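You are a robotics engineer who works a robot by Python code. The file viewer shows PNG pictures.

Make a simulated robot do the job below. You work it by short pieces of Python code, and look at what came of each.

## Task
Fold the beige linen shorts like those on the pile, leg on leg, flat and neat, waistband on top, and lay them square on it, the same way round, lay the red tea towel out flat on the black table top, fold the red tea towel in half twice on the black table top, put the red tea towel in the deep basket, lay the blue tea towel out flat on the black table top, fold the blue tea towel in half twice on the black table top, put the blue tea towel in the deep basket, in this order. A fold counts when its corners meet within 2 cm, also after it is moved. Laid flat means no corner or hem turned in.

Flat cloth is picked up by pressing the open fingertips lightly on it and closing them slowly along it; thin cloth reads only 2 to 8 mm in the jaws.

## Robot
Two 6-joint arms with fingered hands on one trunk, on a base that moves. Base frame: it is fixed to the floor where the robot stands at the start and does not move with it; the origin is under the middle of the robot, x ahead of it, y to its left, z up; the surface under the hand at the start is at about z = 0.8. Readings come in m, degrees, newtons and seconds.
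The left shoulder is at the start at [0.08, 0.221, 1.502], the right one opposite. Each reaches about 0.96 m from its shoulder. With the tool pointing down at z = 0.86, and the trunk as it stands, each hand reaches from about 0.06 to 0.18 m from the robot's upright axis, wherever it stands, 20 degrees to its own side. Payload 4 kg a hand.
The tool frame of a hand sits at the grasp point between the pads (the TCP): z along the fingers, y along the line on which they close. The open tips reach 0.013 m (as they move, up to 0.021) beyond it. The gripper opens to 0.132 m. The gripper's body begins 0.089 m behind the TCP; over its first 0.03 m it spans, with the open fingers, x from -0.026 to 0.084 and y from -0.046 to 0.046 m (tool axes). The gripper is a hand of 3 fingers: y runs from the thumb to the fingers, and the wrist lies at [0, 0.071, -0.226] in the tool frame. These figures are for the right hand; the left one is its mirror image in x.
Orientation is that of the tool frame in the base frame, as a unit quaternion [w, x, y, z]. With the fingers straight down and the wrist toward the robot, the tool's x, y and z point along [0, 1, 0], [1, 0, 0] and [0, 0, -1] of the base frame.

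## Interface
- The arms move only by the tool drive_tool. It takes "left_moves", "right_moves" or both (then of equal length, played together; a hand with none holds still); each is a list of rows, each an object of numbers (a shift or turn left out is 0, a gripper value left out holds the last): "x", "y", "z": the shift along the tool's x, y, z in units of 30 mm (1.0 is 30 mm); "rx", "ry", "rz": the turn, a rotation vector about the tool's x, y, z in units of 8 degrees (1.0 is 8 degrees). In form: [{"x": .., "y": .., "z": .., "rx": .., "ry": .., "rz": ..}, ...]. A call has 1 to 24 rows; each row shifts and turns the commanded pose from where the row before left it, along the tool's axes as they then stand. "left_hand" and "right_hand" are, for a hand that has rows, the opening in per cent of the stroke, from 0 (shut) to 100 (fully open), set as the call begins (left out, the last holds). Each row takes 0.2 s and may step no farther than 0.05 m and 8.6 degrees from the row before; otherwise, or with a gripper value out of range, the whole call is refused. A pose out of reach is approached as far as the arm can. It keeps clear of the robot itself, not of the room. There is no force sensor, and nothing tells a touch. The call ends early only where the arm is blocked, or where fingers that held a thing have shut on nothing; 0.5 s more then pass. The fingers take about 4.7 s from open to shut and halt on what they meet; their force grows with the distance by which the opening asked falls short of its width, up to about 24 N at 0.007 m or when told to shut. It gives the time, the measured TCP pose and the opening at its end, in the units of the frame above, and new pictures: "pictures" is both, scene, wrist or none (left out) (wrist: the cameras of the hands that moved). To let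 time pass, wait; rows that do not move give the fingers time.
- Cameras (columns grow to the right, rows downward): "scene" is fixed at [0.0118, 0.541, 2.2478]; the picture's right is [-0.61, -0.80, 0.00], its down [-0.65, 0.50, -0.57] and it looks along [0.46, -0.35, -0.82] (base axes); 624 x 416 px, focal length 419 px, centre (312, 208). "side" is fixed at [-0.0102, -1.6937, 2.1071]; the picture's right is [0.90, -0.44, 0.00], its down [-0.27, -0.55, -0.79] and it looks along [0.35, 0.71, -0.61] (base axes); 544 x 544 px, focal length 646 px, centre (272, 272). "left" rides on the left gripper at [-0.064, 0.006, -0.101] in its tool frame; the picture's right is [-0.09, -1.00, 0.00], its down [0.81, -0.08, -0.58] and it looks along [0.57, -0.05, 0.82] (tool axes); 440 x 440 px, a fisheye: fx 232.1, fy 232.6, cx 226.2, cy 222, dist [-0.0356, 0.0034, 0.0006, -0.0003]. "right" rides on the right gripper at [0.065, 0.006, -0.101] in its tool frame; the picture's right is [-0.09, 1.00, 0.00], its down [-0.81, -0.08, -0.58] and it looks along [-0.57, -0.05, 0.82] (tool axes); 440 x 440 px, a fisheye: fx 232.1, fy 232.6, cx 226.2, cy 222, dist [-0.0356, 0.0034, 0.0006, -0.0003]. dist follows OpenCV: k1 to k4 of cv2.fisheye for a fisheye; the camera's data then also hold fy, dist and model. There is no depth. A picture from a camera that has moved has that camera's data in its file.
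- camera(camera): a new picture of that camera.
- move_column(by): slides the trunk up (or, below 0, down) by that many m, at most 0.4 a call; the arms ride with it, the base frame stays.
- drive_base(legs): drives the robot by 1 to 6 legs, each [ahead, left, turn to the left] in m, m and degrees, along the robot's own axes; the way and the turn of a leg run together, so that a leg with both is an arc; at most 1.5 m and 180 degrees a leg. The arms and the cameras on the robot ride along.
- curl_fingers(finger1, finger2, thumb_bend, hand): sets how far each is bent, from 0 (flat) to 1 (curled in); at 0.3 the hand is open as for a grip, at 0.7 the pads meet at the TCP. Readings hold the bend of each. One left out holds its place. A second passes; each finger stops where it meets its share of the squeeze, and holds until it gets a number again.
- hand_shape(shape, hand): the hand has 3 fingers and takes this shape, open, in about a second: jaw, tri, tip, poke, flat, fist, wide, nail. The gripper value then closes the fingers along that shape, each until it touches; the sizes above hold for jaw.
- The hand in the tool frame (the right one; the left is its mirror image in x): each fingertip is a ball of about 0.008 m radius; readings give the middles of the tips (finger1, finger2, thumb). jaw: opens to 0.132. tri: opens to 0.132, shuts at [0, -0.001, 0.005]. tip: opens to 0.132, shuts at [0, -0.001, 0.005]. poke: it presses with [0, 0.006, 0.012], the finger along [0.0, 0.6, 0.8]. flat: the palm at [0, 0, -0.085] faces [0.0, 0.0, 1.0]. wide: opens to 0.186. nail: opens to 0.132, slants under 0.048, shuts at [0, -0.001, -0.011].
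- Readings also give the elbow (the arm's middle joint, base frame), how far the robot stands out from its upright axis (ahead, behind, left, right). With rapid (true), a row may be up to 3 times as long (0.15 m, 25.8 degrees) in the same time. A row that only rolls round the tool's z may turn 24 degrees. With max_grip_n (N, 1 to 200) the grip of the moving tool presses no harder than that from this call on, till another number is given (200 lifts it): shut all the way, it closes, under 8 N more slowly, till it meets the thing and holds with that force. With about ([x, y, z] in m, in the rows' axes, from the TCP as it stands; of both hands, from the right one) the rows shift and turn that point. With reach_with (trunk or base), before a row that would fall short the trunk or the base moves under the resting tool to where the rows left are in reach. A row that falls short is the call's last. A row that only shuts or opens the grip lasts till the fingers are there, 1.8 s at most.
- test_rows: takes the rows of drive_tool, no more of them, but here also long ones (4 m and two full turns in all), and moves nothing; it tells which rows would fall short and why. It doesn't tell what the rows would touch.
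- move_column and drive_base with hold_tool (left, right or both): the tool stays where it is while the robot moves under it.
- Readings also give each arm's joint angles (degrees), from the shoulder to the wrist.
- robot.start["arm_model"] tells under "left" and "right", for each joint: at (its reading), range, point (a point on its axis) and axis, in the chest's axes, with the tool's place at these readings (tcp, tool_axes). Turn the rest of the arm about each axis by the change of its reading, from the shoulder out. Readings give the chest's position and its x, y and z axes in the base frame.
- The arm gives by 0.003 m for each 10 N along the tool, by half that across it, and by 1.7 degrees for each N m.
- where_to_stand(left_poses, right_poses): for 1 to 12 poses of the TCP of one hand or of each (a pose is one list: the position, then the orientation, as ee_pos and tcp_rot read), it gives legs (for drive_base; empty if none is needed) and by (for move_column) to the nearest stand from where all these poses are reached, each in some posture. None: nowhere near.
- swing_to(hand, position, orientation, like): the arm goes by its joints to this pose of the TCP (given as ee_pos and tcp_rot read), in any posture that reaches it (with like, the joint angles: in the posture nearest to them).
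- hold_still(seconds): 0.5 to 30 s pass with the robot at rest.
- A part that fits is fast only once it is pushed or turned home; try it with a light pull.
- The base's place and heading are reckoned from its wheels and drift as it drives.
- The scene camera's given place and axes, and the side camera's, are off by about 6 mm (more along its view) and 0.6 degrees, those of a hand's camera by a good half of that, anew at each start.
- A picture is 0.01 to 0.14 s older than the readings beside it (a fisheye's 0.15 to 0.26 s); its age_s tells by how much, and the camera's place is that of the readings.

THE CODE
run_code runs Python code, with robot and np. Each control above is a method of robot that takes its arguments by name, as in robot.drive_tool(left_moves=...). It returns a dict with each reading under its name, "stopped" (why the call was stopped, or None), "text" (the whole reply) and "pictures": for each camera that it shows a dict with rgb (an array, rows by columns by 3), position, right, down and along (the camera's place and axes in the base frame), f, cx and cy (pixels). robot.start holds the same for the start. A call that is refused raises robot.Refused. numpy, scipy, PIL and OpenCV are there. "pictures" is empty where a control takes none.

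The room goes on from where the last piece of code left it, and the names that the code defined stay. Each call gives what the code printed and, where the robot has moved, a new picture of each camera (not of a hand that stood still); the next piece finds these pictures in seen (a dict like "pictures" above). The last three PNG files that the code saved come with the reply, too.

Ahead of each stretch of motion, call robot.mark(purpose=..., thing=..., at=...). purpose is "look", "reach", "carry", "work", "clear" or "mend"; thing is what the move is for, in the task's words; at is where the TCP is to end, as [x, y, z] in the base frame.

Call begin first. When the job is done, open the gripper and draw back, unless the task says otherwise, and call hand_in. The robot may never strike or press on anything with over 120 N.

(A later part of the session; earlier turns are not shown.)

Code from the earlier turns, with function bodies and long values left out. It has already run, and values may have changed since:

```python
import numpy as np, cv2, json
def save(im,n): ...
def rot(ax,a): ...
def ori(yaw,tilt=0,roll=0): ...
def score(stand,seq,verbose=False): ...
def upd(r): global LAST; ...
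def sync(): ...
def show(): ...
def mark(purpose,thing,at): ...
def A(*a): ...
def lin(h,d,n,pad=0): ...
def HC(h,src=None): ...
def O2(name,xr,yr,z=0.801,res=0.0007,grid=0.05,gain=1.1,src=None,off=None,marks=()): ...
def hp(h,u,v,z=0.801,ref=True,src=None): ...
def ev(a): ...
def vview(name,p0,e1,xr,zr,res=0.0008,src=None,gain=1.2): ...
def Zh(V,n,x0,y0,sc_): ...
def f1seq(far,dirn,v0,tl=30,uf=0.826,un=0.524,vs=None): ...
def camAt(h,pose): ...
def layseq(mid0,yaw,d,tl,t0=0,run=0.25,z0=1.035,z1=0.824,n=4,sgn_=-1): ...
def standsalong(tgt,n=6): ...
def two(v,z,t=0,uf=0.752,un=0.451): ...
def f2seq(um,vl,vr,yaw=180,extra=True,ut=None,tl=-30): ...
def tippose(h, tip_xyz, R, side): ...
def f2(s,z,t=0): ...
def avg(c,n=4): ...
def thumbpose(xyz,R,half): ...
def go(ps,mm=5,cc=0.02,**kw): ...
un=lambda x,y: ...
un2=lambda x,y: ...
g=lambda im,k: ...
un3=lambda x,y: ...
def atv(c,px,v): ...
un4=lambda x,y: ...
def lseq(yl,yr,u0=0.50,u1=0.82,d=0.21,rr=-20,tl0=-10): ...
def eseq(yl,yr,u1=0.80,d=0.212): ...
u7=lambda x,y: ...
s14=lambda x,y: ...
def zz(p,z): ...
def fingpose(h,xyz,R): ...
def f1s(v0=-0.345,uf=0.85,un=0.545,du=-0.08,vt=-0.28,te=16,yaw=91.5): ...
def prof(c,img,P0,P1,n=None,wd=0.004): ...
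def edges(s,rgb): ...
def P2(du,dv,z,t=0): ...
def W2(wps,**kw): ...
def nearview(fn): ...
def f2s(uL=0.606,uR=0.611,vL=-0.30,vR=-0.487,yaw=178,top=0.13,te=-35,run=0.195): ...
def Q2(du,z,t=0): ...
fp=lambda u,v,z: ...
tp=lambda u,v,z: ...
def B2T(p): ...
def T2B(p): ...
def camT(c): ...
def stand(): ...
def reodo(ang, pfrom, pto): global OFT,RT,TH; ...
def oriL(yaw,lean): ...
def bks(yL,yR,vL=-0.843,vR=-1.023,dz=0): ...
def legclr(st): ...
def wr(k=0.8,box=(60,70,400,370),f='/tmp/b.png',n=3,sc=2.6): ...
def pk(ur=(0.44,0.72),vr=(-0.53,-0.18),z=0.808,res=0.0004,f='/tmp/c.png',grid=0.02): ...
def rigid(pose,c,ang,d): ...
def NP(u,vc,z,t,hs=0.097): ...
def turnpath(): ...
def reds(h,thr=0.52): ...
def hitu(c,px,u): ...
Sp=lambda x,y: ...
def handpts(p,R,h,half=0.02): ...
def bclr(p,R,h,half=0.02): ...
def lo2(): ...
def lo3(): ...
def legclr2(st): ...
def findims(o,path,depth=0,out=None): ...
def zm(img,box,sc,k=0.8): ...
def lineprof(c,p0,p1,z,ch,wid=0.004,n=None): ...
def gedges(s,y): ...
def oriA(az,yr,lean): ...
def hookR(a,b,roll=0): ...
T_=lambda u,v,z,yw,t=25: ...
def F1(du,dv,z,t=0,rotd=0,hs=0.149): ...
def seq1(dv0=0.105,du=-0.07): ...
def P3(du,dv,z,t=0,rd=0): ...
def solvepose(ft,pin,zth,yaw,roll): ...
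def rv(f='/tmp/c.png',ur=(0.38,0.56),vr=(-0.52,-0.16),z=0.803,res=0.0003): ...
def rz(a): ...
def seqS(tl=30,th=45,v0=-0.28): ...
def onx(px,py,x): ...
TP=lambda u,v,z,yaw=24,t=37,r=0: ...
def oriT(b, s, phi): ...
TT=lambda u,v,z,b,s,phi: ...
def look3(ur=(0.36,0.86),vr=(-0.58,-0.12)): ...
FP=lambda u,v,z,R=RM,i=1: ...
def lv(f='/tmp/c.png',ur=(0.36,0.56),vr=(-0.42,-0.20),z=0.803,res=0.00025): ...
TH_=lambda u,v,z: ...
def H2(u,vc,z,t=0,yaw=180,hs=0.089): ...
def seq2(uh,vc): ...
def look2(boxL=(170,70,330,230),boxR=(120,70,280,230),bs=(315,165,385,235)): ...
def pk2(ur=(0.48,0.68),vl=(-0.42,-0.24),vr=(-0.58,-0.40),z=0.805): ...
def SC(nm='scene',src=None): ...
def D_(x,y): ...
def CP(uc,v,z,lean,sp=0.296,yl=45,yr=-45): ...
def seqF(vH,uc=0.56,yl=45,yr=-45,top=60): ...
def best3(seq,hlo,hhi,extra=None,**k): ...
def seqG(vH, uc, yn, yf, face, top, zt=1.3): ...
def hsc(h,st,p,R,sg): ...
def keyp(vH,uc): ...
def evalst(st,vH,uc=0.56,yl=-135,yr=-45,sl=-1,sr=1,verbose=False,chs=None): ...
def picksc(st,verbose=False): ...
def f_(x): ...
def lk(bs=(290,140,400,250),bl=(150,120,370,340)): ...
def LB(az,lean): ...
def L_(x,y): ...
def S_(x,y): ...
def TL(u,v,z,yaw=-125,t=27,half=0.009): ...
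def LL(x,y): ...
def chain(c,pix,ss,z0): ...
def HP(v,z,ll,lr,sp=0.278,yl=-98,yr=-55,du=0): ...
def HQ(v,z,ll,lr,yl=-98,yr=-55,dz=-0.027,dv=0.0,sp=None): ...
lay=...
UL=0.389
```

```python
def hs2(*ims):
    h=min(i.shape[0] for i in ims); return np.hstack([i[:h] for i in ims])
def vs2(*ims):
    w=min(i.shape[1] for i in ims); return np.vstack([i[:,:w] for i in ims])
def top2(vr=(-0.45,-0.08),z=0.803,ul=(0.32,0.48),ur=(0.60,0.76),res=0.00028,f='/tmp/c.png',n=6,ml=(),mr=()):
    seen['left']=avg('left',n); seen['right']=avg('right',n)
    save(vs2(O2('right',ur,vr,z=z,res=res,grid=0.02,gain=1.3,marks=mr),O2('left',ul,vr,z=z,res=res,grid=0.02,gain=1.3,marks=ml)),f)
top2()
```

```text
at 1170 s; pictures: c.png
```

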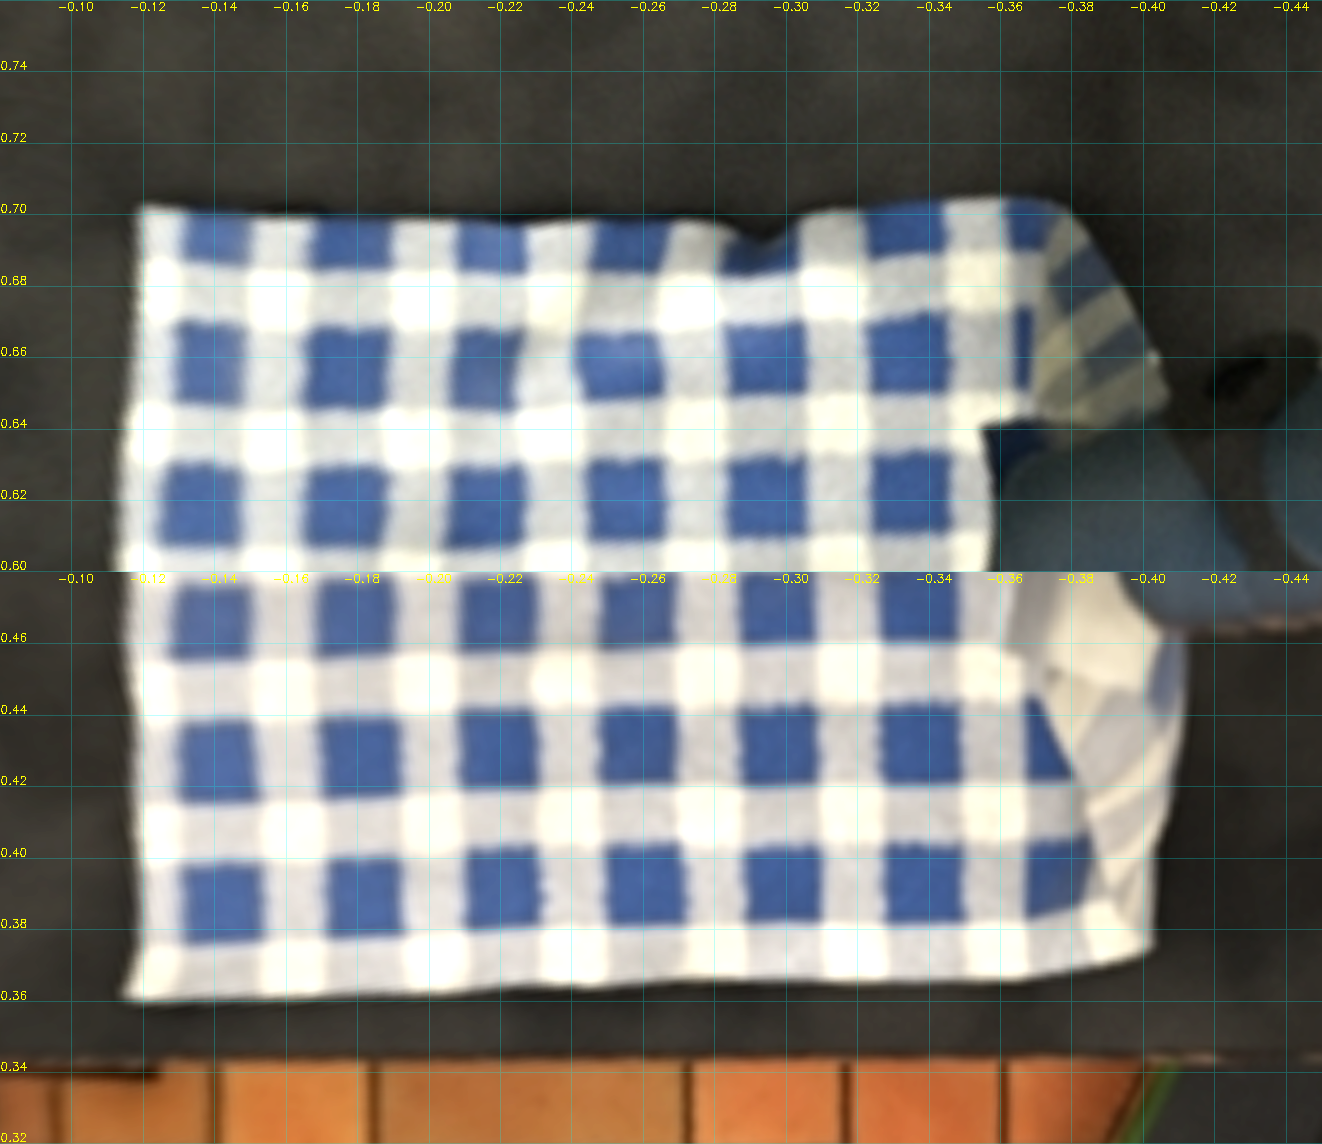

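```python
def HF(vl,zl,vr,zr,ll,lr,yl=-95,yr=-50,ul=0.389,ur=0.686): return (A(ul,vl,zl),rot('x',ll)@ori(yl)),(A(ur,vr,zr),rot('x',lr)@ori(yr))
go(W2([HF(-0.318,1.011,-0.298,0.984,-10,7,-97,-55),HF(-0.280,0.975,-0.268,0.961,-16,6,-95,-52),HF(-0.236,0.925,-0.234,0.925,-22,5,-93,-50)],v=0.02))
show()
seen['scene']=avg('scene',8)
save(zm(seen['scene']['rgb'],(295,170,435,300),7,0.7),'/tmp/a.png')
top2()
wr(0.7,(0,40,440,400),sc=2.0)
```

```text
rows 12 margin (23.4, 'left', 0, [-52.0, -9.0, 116.0, -31.0, -92.0, -116.0]) clear (0.141, 0) jump 5 minj4 73
t 1172.5 stand [0.228, -0.662, 63.5, 1.556]
left [0.3892, -0.236, 0.9257] (-92.7, 21.5, 1.2) cmd-meas [-0.2, -0.0, -0.7] w 0.0019 bend [0.74, 0.74, 0.7] q [-23.1, 6.0, 0.0, 86.3, -12.8, -78.6, -131.8]
right [0.6861, -0.2337, 0.9259] (-50.4, -4.1, 3.5) cmd-meas [-0.1, -0.3, -0.9] w 0.0011 bend [0.75, 0.74, 0.7] q [9.0, 13.8, 0.0, 73.6, 43.0, -75.1, 96.6]
at 1173 s; pictures: scene, right, left, side, a.png, c.png, b.png
```

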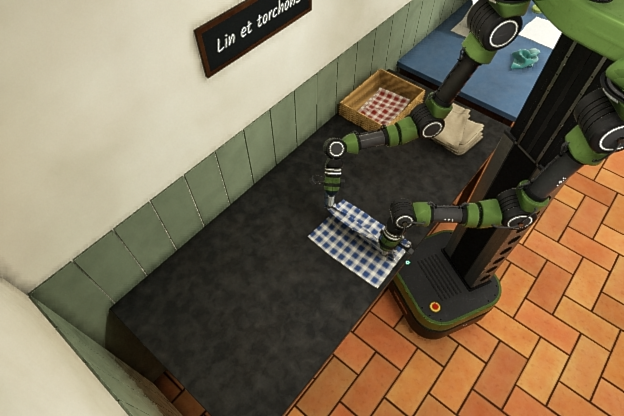

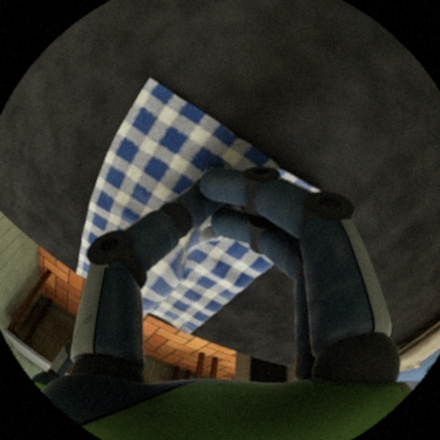

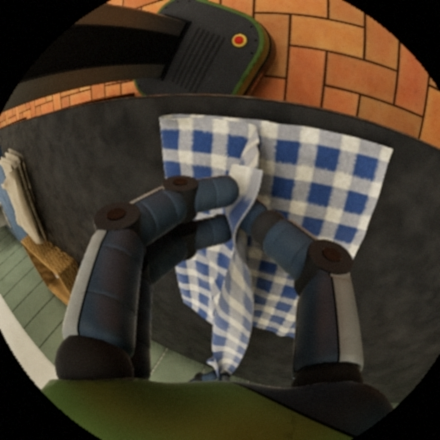

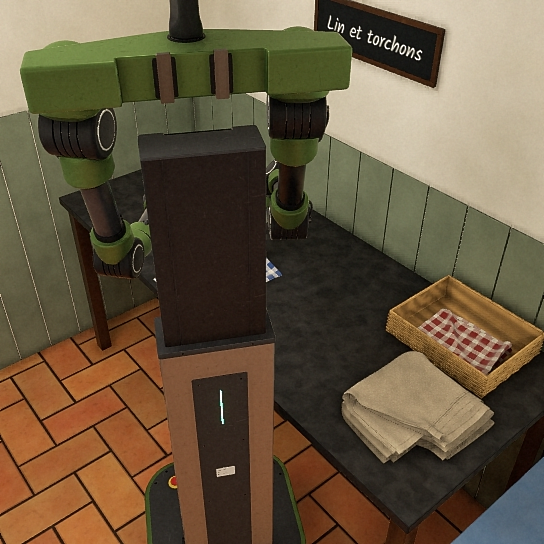

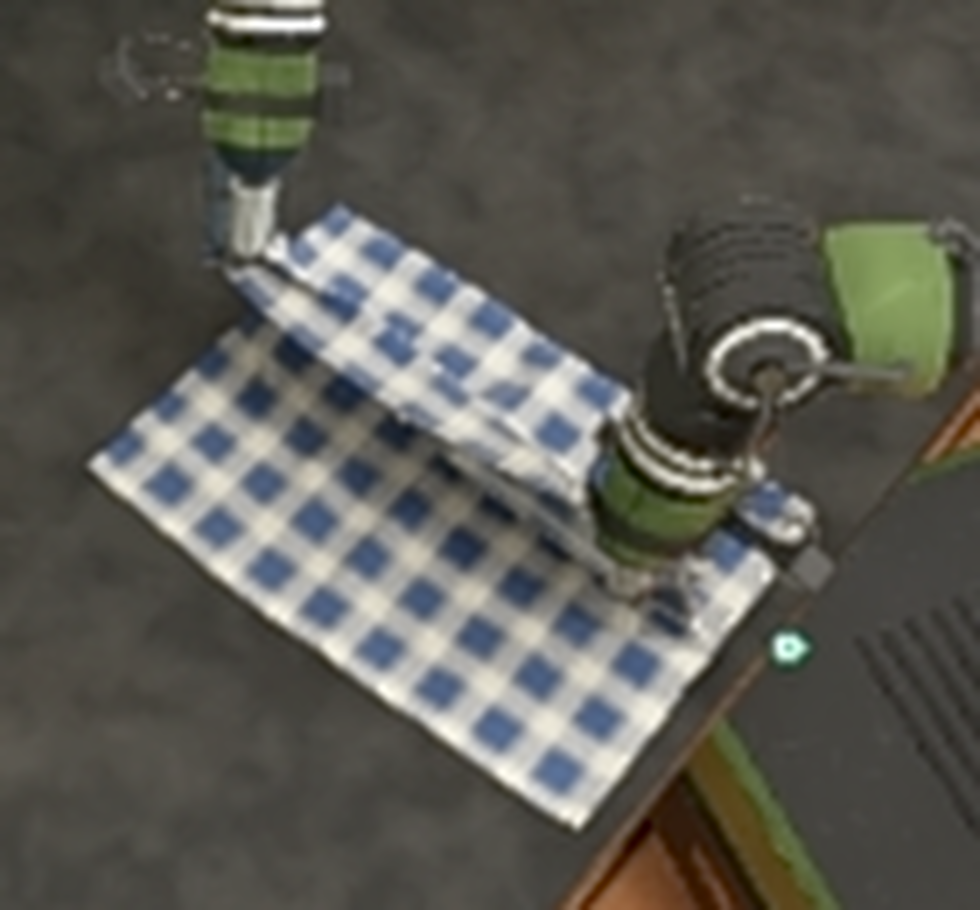

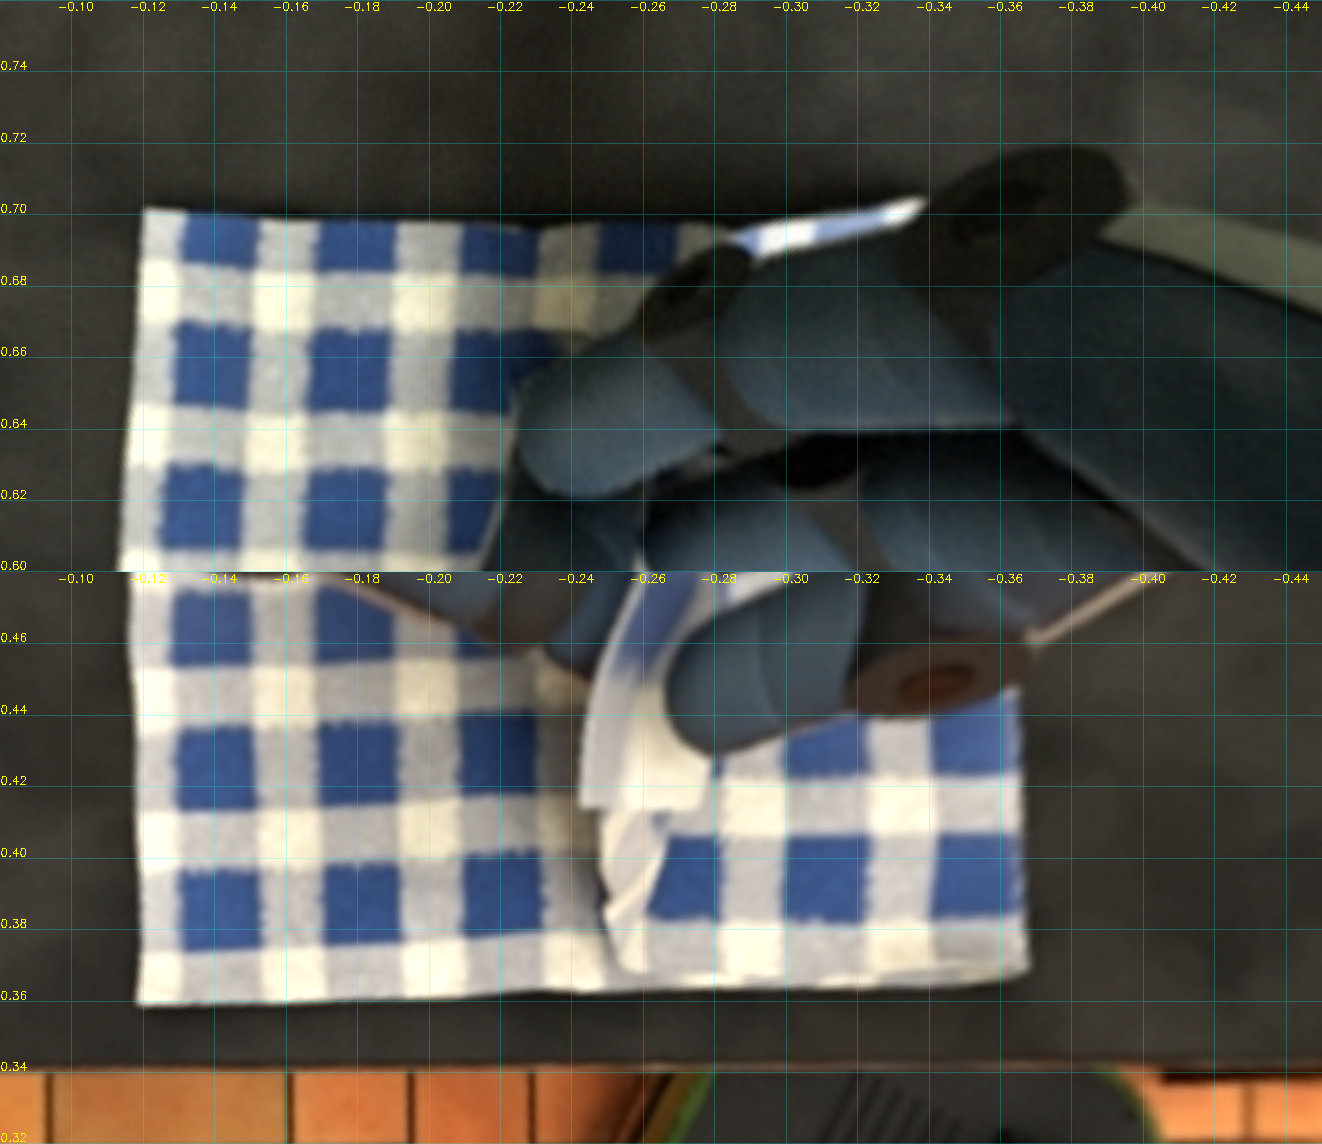

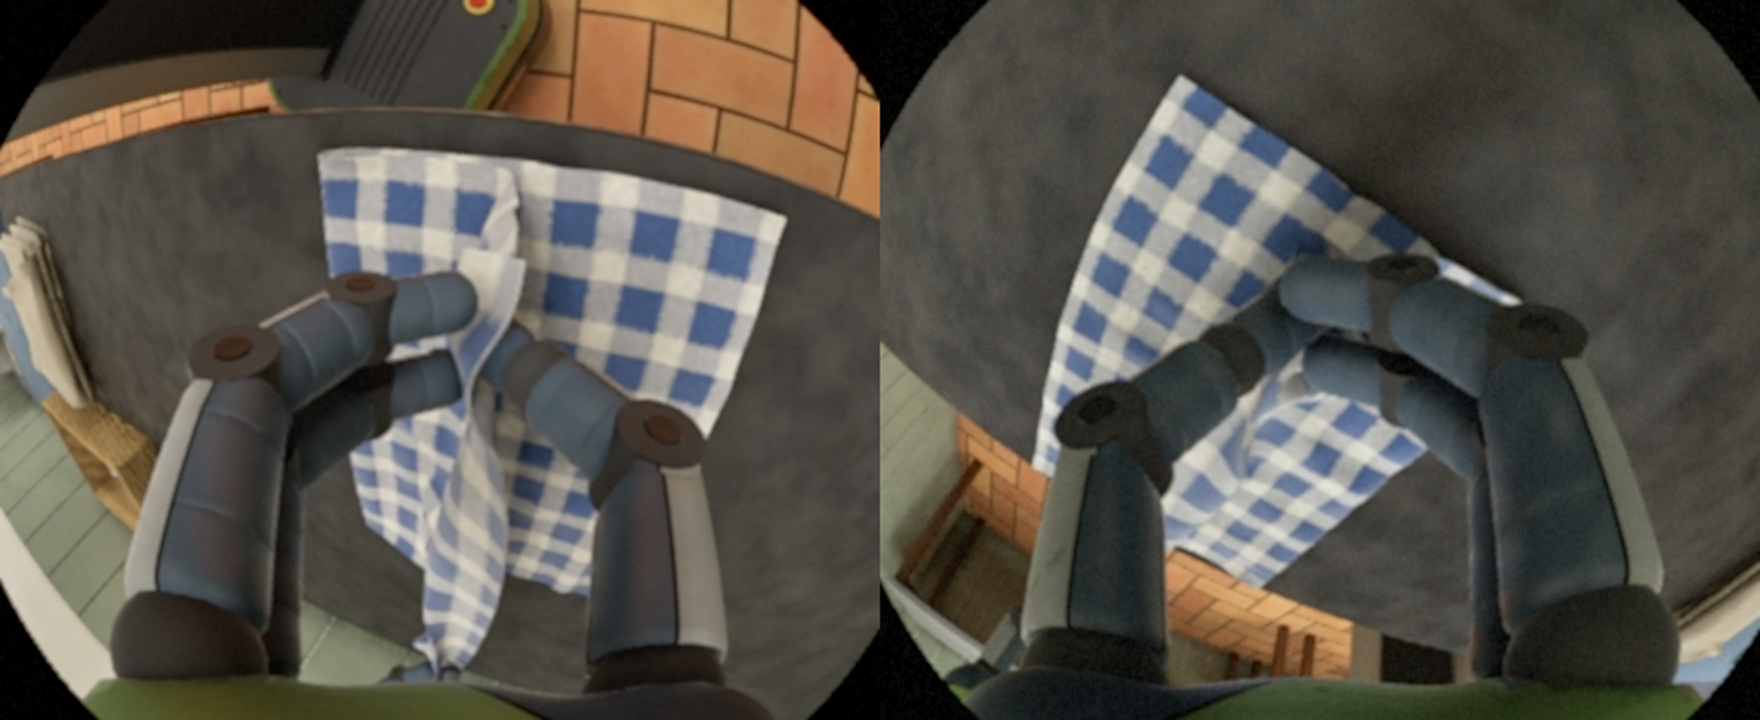

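```python
seen['scene']=avg('scene',14); seen['side']=avg('side',8)
save(O2('scene',(0.33,0.74),(-0.42,-0.08),z=0.805,res=0.0004,grid=0.02),'/tmp/c.png')
save(O2('right',(0.45,0.74),(-0.42,-0.18),z=0.807,res=0.0004,grid=0.02,gain=1.3),'/tmp/b.png')
```

```text
at 1173 s; pictures: c.png, b.png
```

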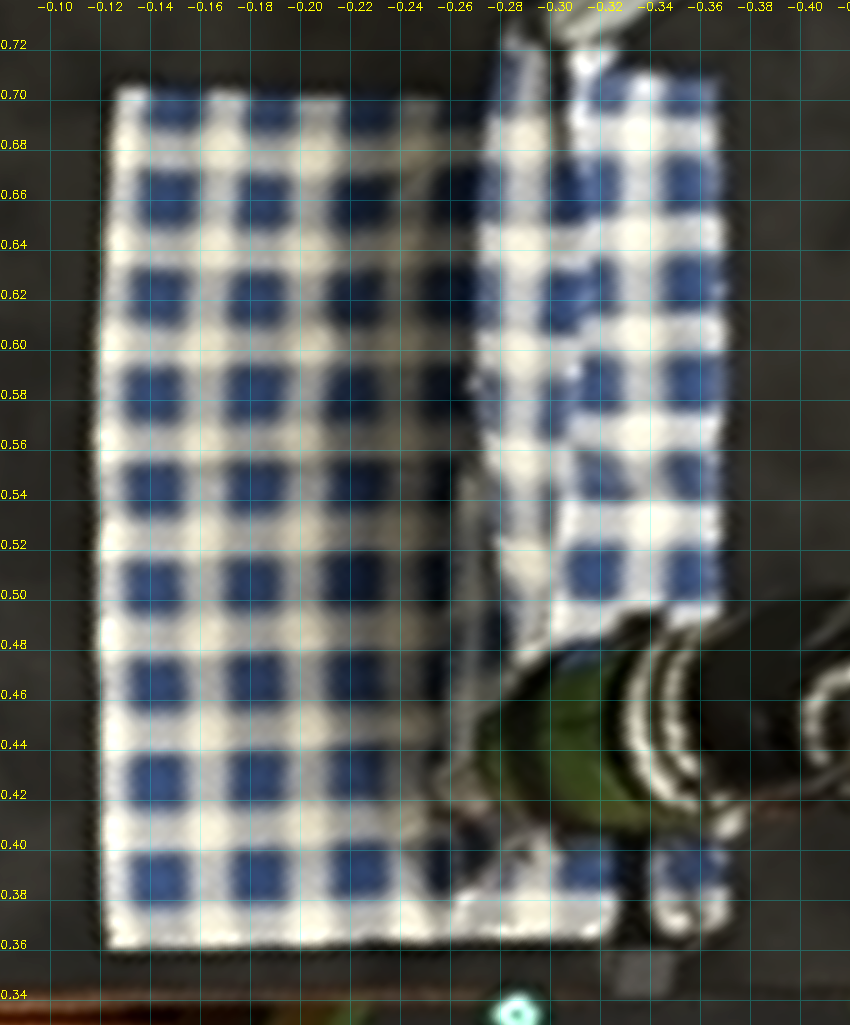

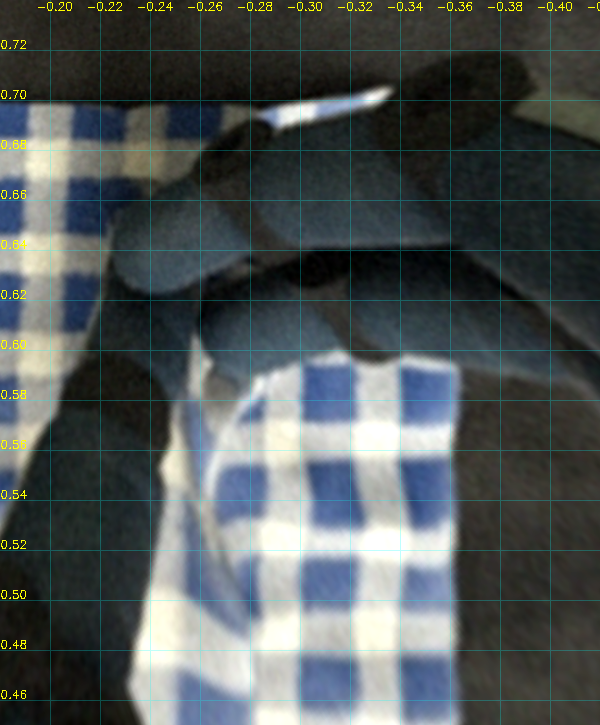

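```python
go(W2([HF(-0.185,0.882,-0.186,0.882,-27,4,-92,-47),HF(-0.153,0.846,-0.155,0.846,-30,3,-91,-45,ul=0.387,ur=0.685)],v=0.014))
show()
seen['scene']=avg('scene',8)
save(zm(seen['scene']['rgb'],(295,180,425,300),7,0.7),'/tmp/a.png')
top2((-0.30,-0.06),0.803,(0.33,0.45),(0.62,0.74),0.0002)
wr(0.7,(80,60,360,340),sc=3.1)
```

```text
rows 10 margin (-4.6, 'right', 9, [4.0, 41.0, 9.0, 52.0, -54.0, 73.0]) clear (0.199, 0) jump 14 minj4 9
Traceback (most recent call last):
  File "code564", line 1, in <module>
    go(W2([HF(-0.185,0.882,-0.186,0.882,-27,4,-92,-47),HF(-0.153,0.846,-0.155,0.846,-30,3,-91,-45,ul=0.387,ur=0.685)],v=0.014))
    ~~^^^^^^^^^^^^^^^^^^^^^^^^^^^^^^^^^^^^^^^^^^^^^^^^^^^^^^^^^^^^^^^^^^^^^^^^^^^^^^^^^^^^^^^^^^^^^^^^^^^^^^^^^^^^^^^^^^^^^^^^^
  File "code188", line 4, in go
    if m[0]<mm or m[1]<cc: raise RuntimeError('path not OK %s'%(m,))
                           ^^^^^^^^^^^^^^^^^^^^^^^^^^^^^^^^^^^^^^^^^
RuntimeError: path not OK (-4.6, 0.199, np.float64(14.179353958947615))
at 1173 s; pictures: none, as the robot has not moved
```

```python
upd(robot.move_column(by=-0.105,hold_tool='both')); sync()
go(W2([HF(-0.185,0.882,-0.186,0.882,-27,4,-92,-47),HF(-0.153,0.846,-0.155,0.846,-30,3,-91,-45,ul=0.387,ur=0.685)],v=0.014))
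show()
seen['scene']=avg('scene',8)
save(zm(seen['scene']['rgb'],(295,180,425,300),7,0.7),'/tmp/a.png')
top2((-0.30,-0.06),0.803,(0.33,0.45),(0.62,0.74),0.0002)
wr(0.7,(80,60,360,340),sc=3.1)
```

```text
rows 10 margin (20.2, 'left', 0, [-22.0, 7.0, 101.0, -12.0, -95.0, -136.0]) clear (0.199, 0) jump 5 minj4 57
t 1177.1 stand [0.228, -0.662, 63.5, 1.453]
left [0.3878, -0.1532, 0.8447] (-91.0, 29.8, 0.5) cmd-meas [-0.8, 0.2, 1.3] w 0.0019 bend [0.74, 0.74, 0.7] q [-13.1, 19.7, 0.0, 70.8, -6.0, -82.0, -141.0]
right [0.6846, -0.1558, 0.8446] (-44.8, -1.9, 2.0) cmd-meas [0.4, 0.8, 1.4] w 0.0011 bend [0.75, 0.74, 0.7] q [3.7, 27.8, 0.0, 56.9, 41.5, -74.7, 96.0]
at 1177 s; pictures: scene, right, left, side, a.png, c.png, b.png
```

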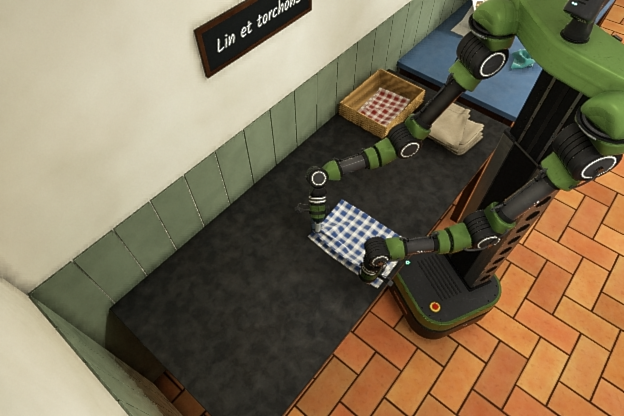

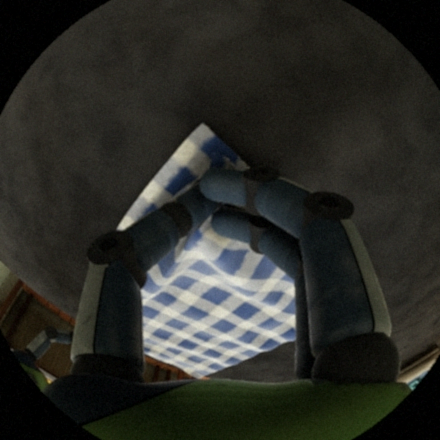

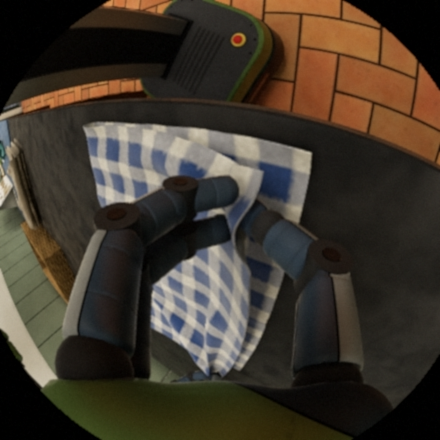

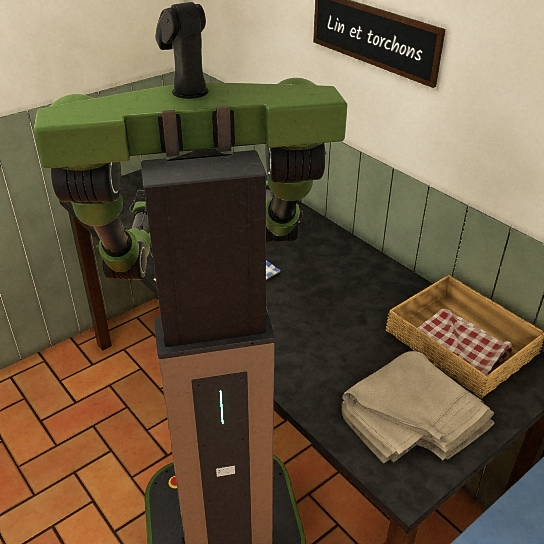

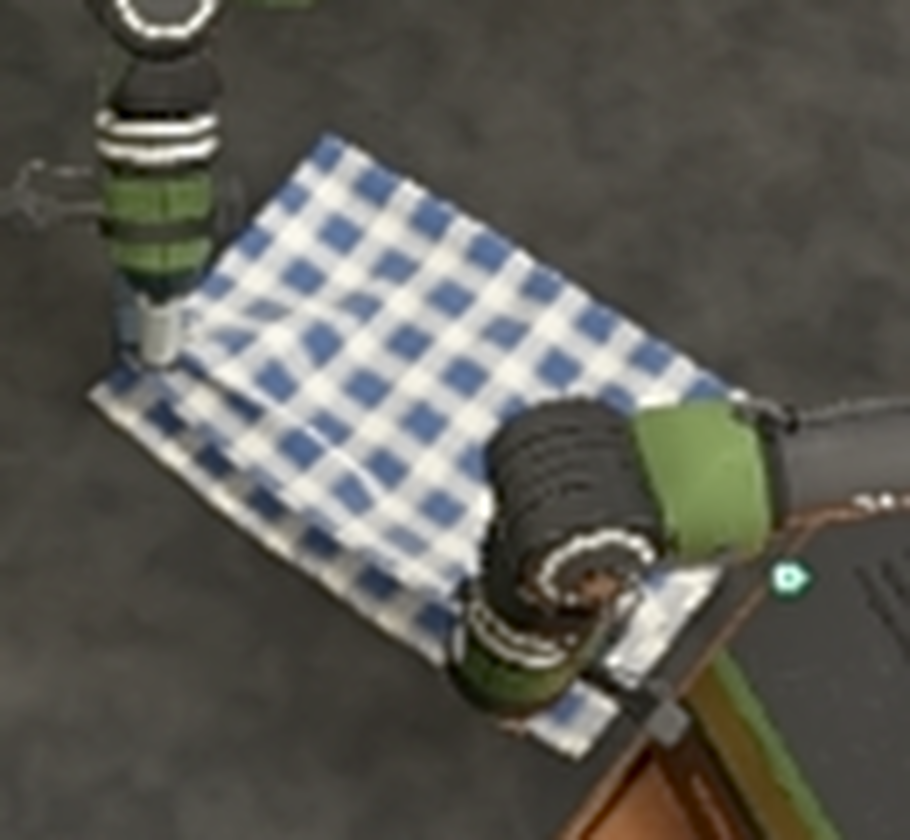

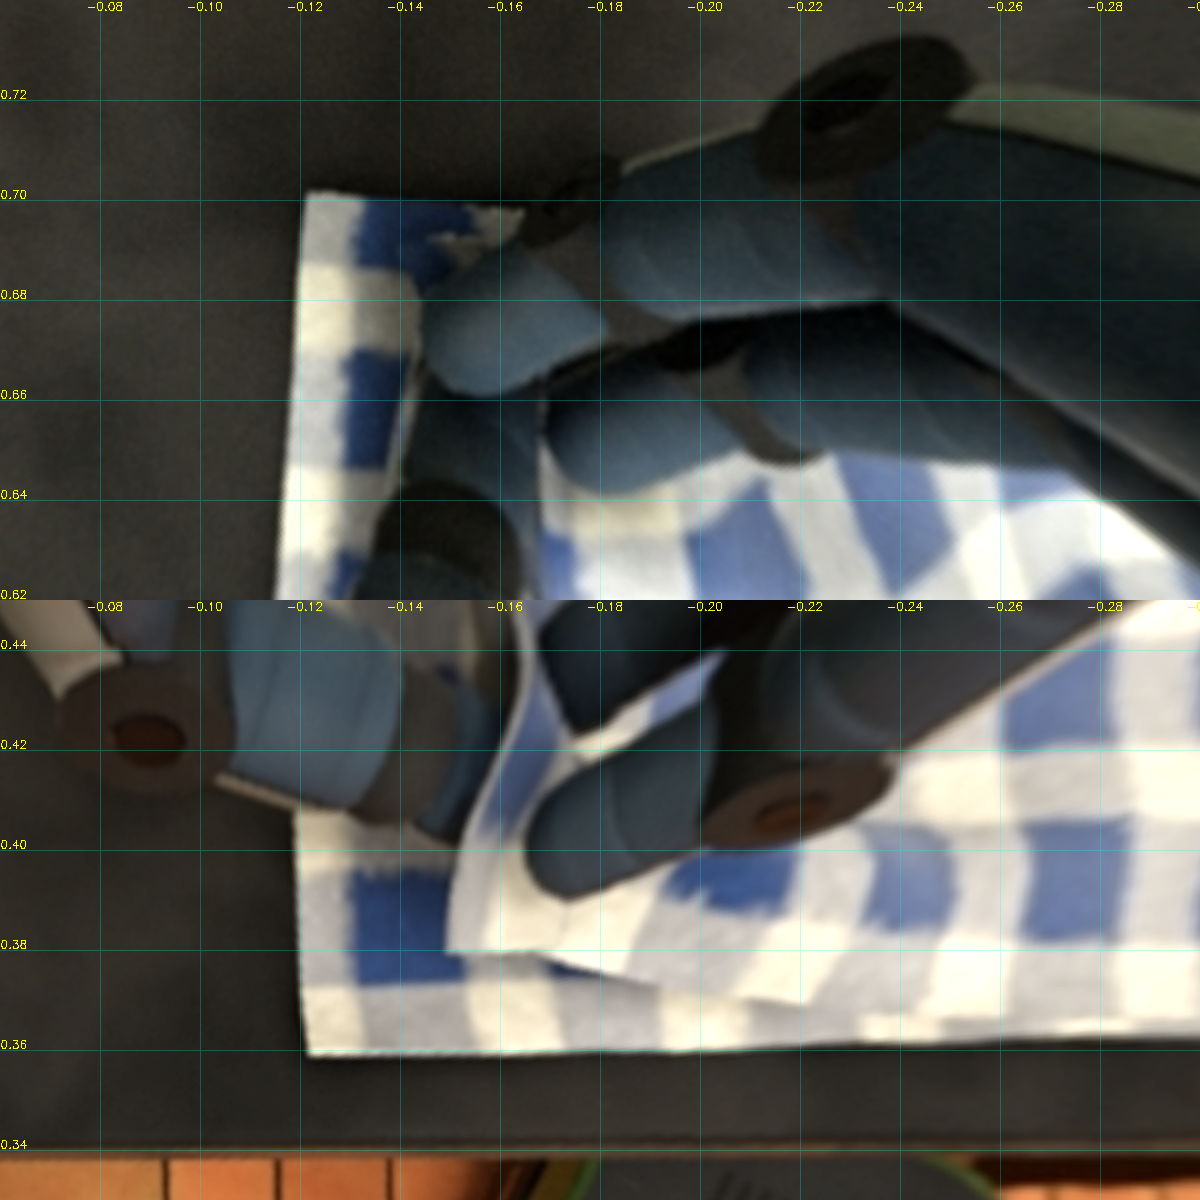

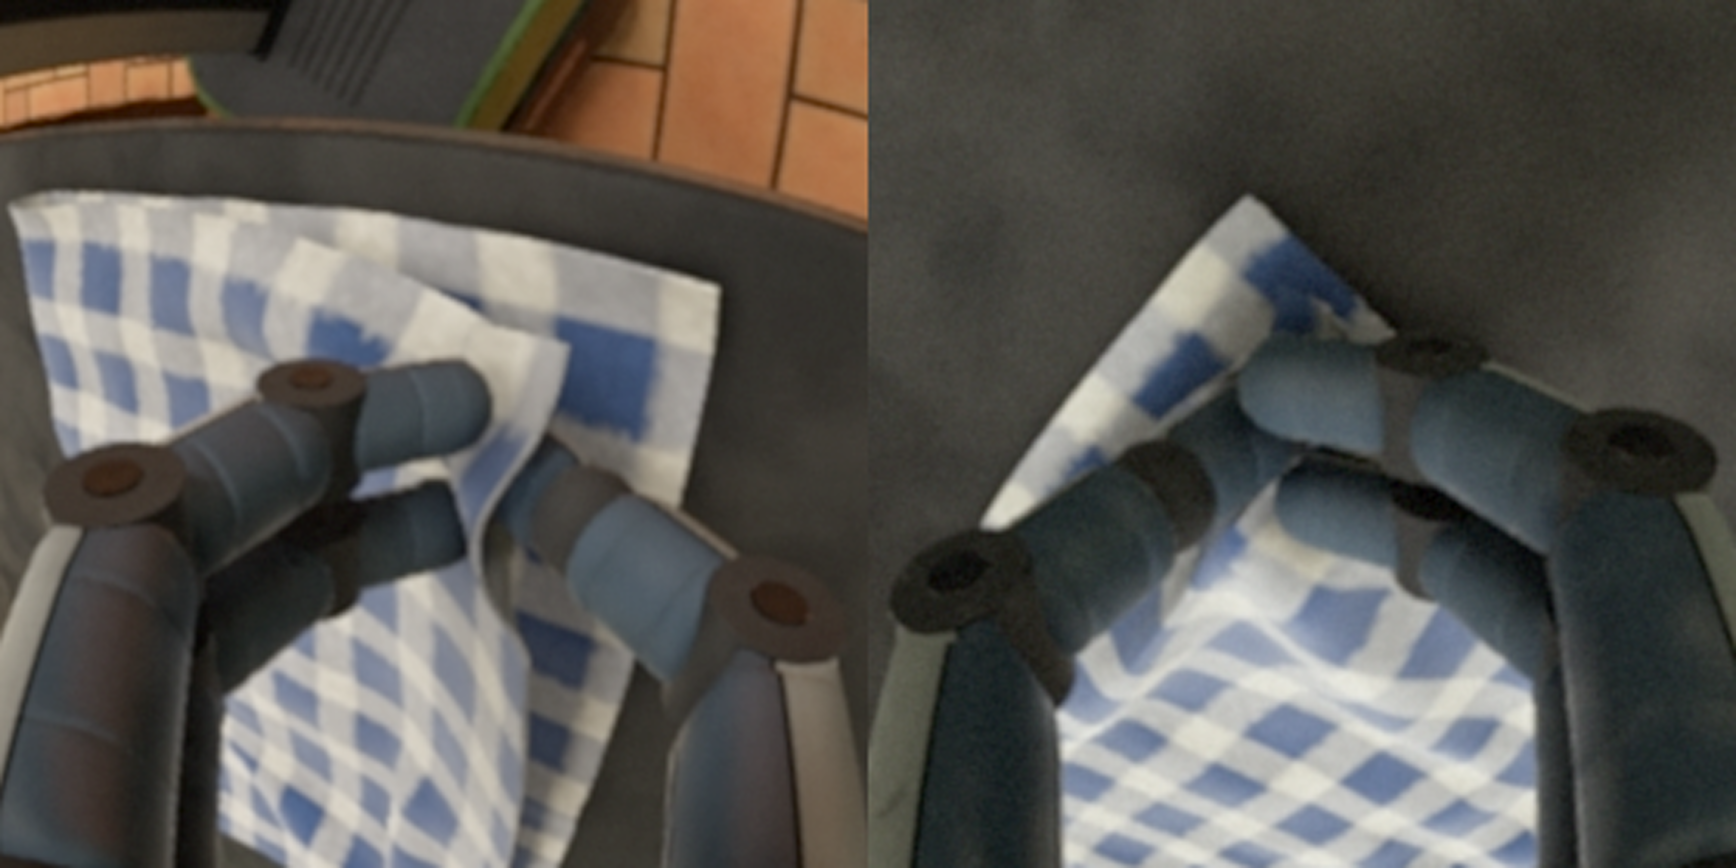

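```python
go(W2([HF(-0.144,0.832,-0.145,0.831,-32,2,-91,-45,ul=0.3885,ur=0.685),HF(-0.141,0.8235,-0.140,0.8225,-33,2,-91,-45,ul=0.389,ur=0.685)],v=0.006))
top2((-0.26,-0.06),0.805,(0.33,0.43),(0.63,0.73),0.00018,f='/tmp/a.png',n=3)
mark('clear','blue tea towel',A(0.39,-0.10,0.88))
go({h:lin(h,(0,0,0.001),5) for h in('left','right')},lh=14,rh=16)
show()
wr(0.7,(80,60,360,340),sc=3.1)
```

```text
rows 7 margin (29.7, 'left', 6, [-11.0, 24.0, 60.0, -4.0, -78.0, -142.0]) clear (0.201, 4) jump 2 minj4 45
rows 5 margin (29.6, 'left', 1, [-11.0, 24.0, 60.0, -4.0, -78.0, -142.0]) clear (0.201, 0) jump 0 minj4 45
t 1180.8 stand [0.228, -0.662, 63.5, 1.453]
left [0.3894, -0.1404, 0.8242] (-91.1, 32.8, 0.5) cmd-meas [-0.4, -0.6, 0.3] w 0.0168 bend [0.64, 0.64, 0.65] q [-11.5, 24.2, 0.0, 59.9, -3.9, -77.9, -142.4]
right [0.685, -0.1407, 0.8215] (-44.8, -1.3, 1.3) cmd-meas [-0.0, 0.7, 2.0] w 0.0218 bend [0.64, 0.63, 0.63] q [2.8, 33.1, 0.0, 44.3, 42.5, -69.2, 92.0]
at 1181 s; pictures: scene, right, left, side, a.png, b.png
```

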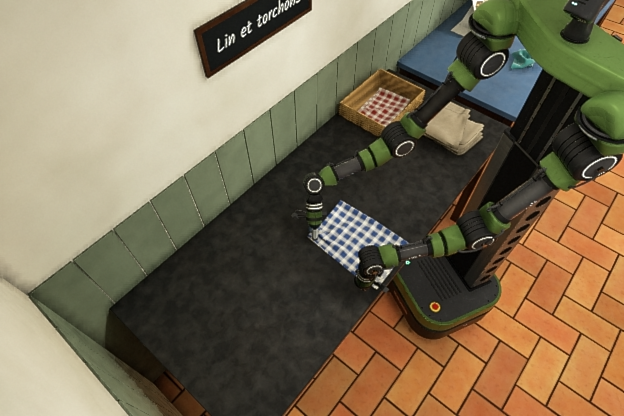

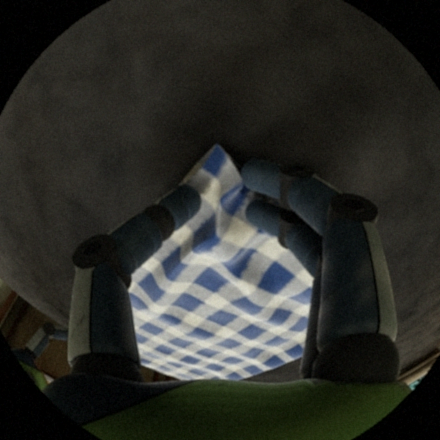

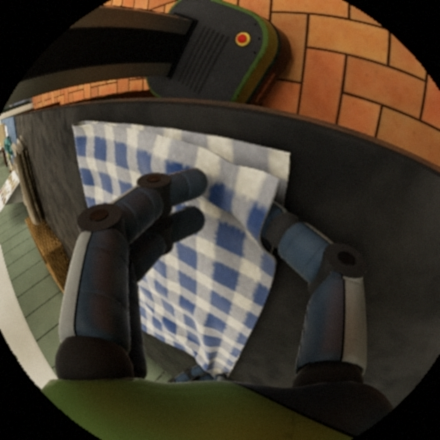

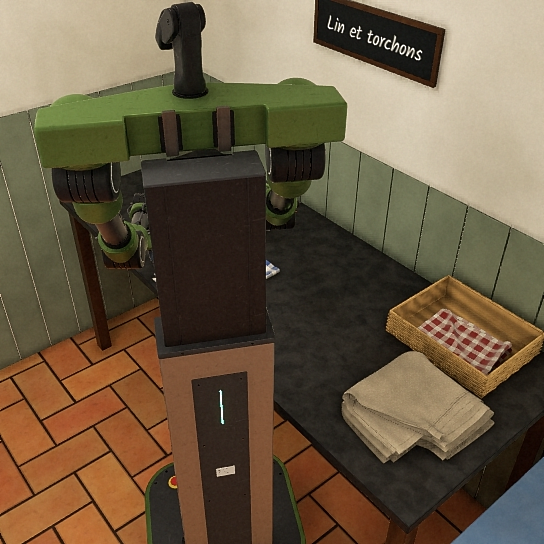

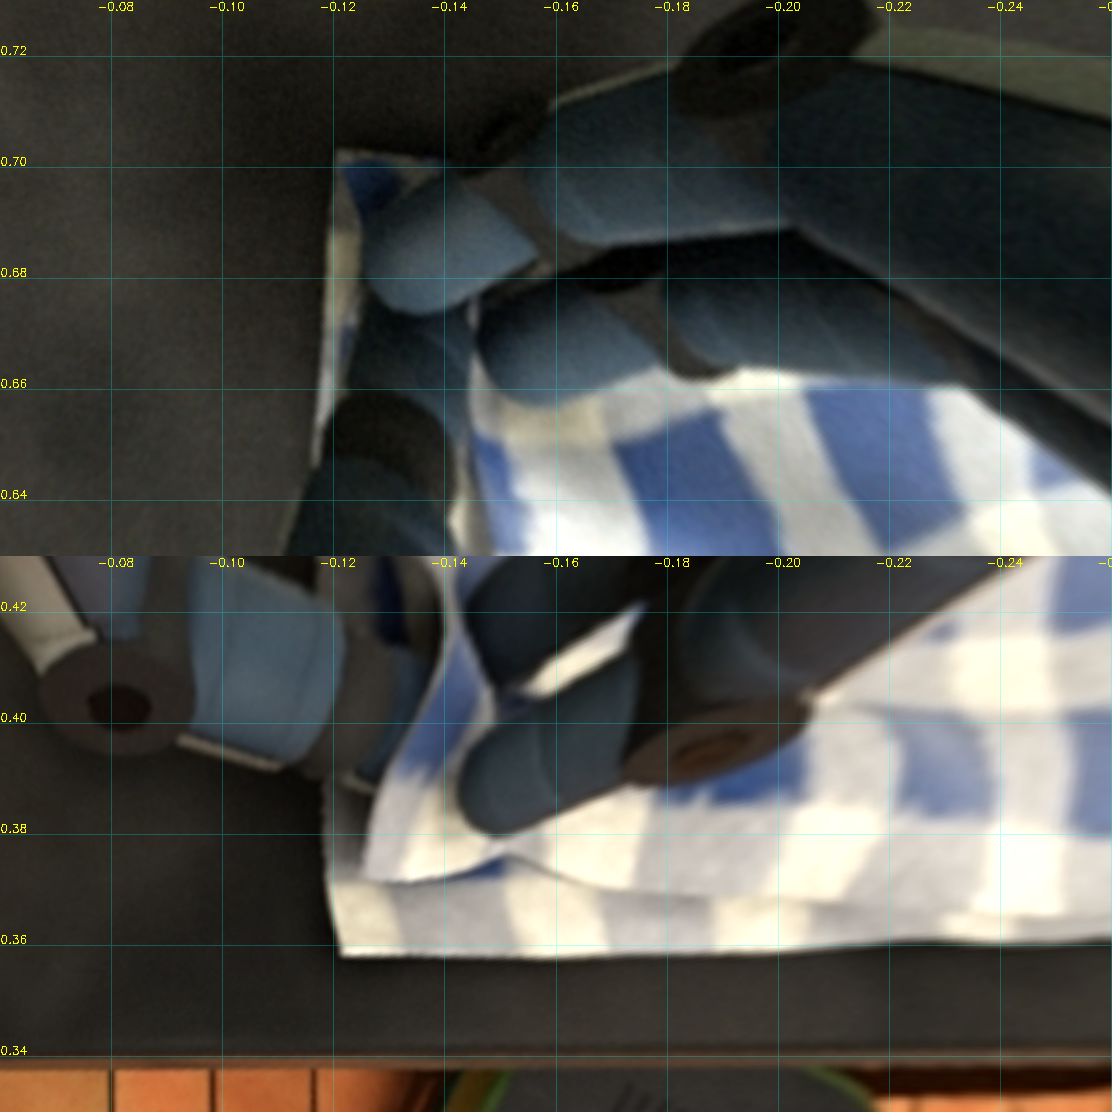

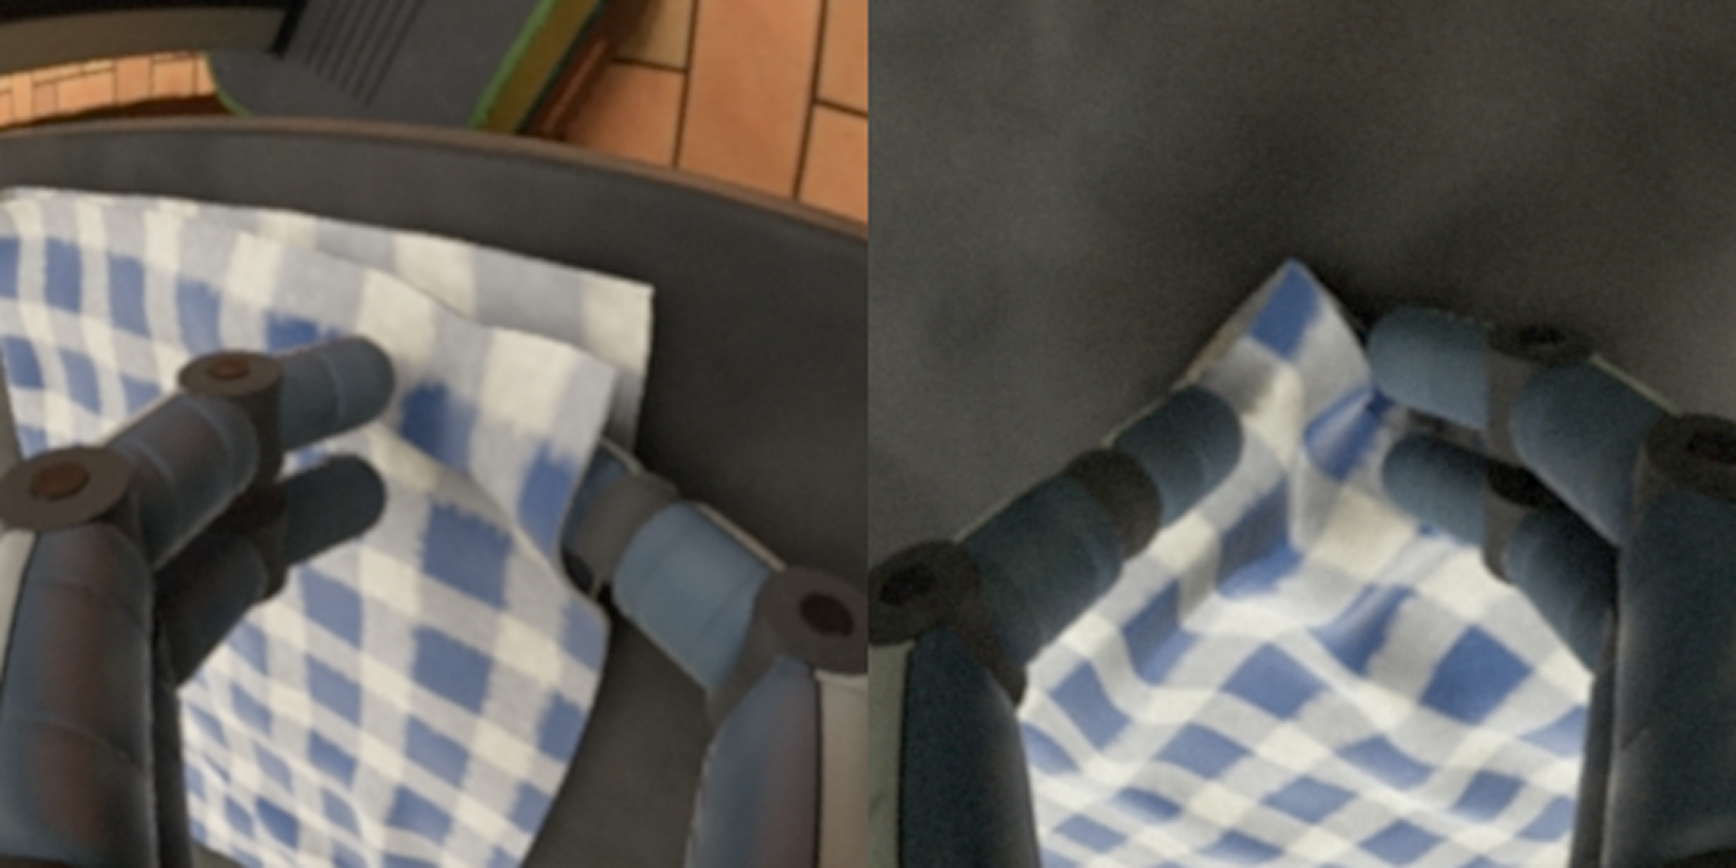

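```python
ps=W2([HF(-0.120,0.8255,-0.140,0.84,-33,2,-91,-45,ul=0.387,ur=0.685),HF(-0.103,0.835,-0.140,0.865,-30,2,-91,-45,ul=0.386,ur=0.685),HF(-0.12,0.90,-0.15,0.91,-15,2,-91,-45,ul=0.40,ur=0.675)],v=0.012)
go(ps)
show()
seen['scene']=avg('scene',8)
save(zm(seen['scene']['rgb'],(295,180,425,300),7,0.7),'/tmp/a.png')
top2((-0.40,-0.08),0.805,(0.33,0.47),(0.59,0.73),0.00024)
wr(0.7,(60,40,380,360),sc=2.7)
```

```text
rows 12 margin (27.9, 'left', 3, [-9.0, 27.0, 56.0, -5.0, -75.0, -144.0]) clear (0.177, 11) jump 7 minj4 46
t 1183.6 stand [0.228, -0.662, 63.5, 1.453]
left [0.4002, -0.1206, 0.8983] (-91.1, 15.2, 0.1) cmd-meas [-0.2, 0.6, 1.7] w 0.0176 bend [0.64, 0.64, 0.65] q [-16.3, 17.6, 0.0, 83.7, -16.3, -82.2, -138.8]
right [0.6745, -0.1496, 0.9086] (-44.8, -1.3, 1.3) cmd-meas [0.5, -0.4, 1.4] w 0.0216 bend [0.64, 0.63, 0.63] q [2.3, 27.1, 0.0, 68.9, 39.4, -83.0, 105.0]
at 1184 s; pictures: scene, right, left, side, a.png, c.png, b.png
```

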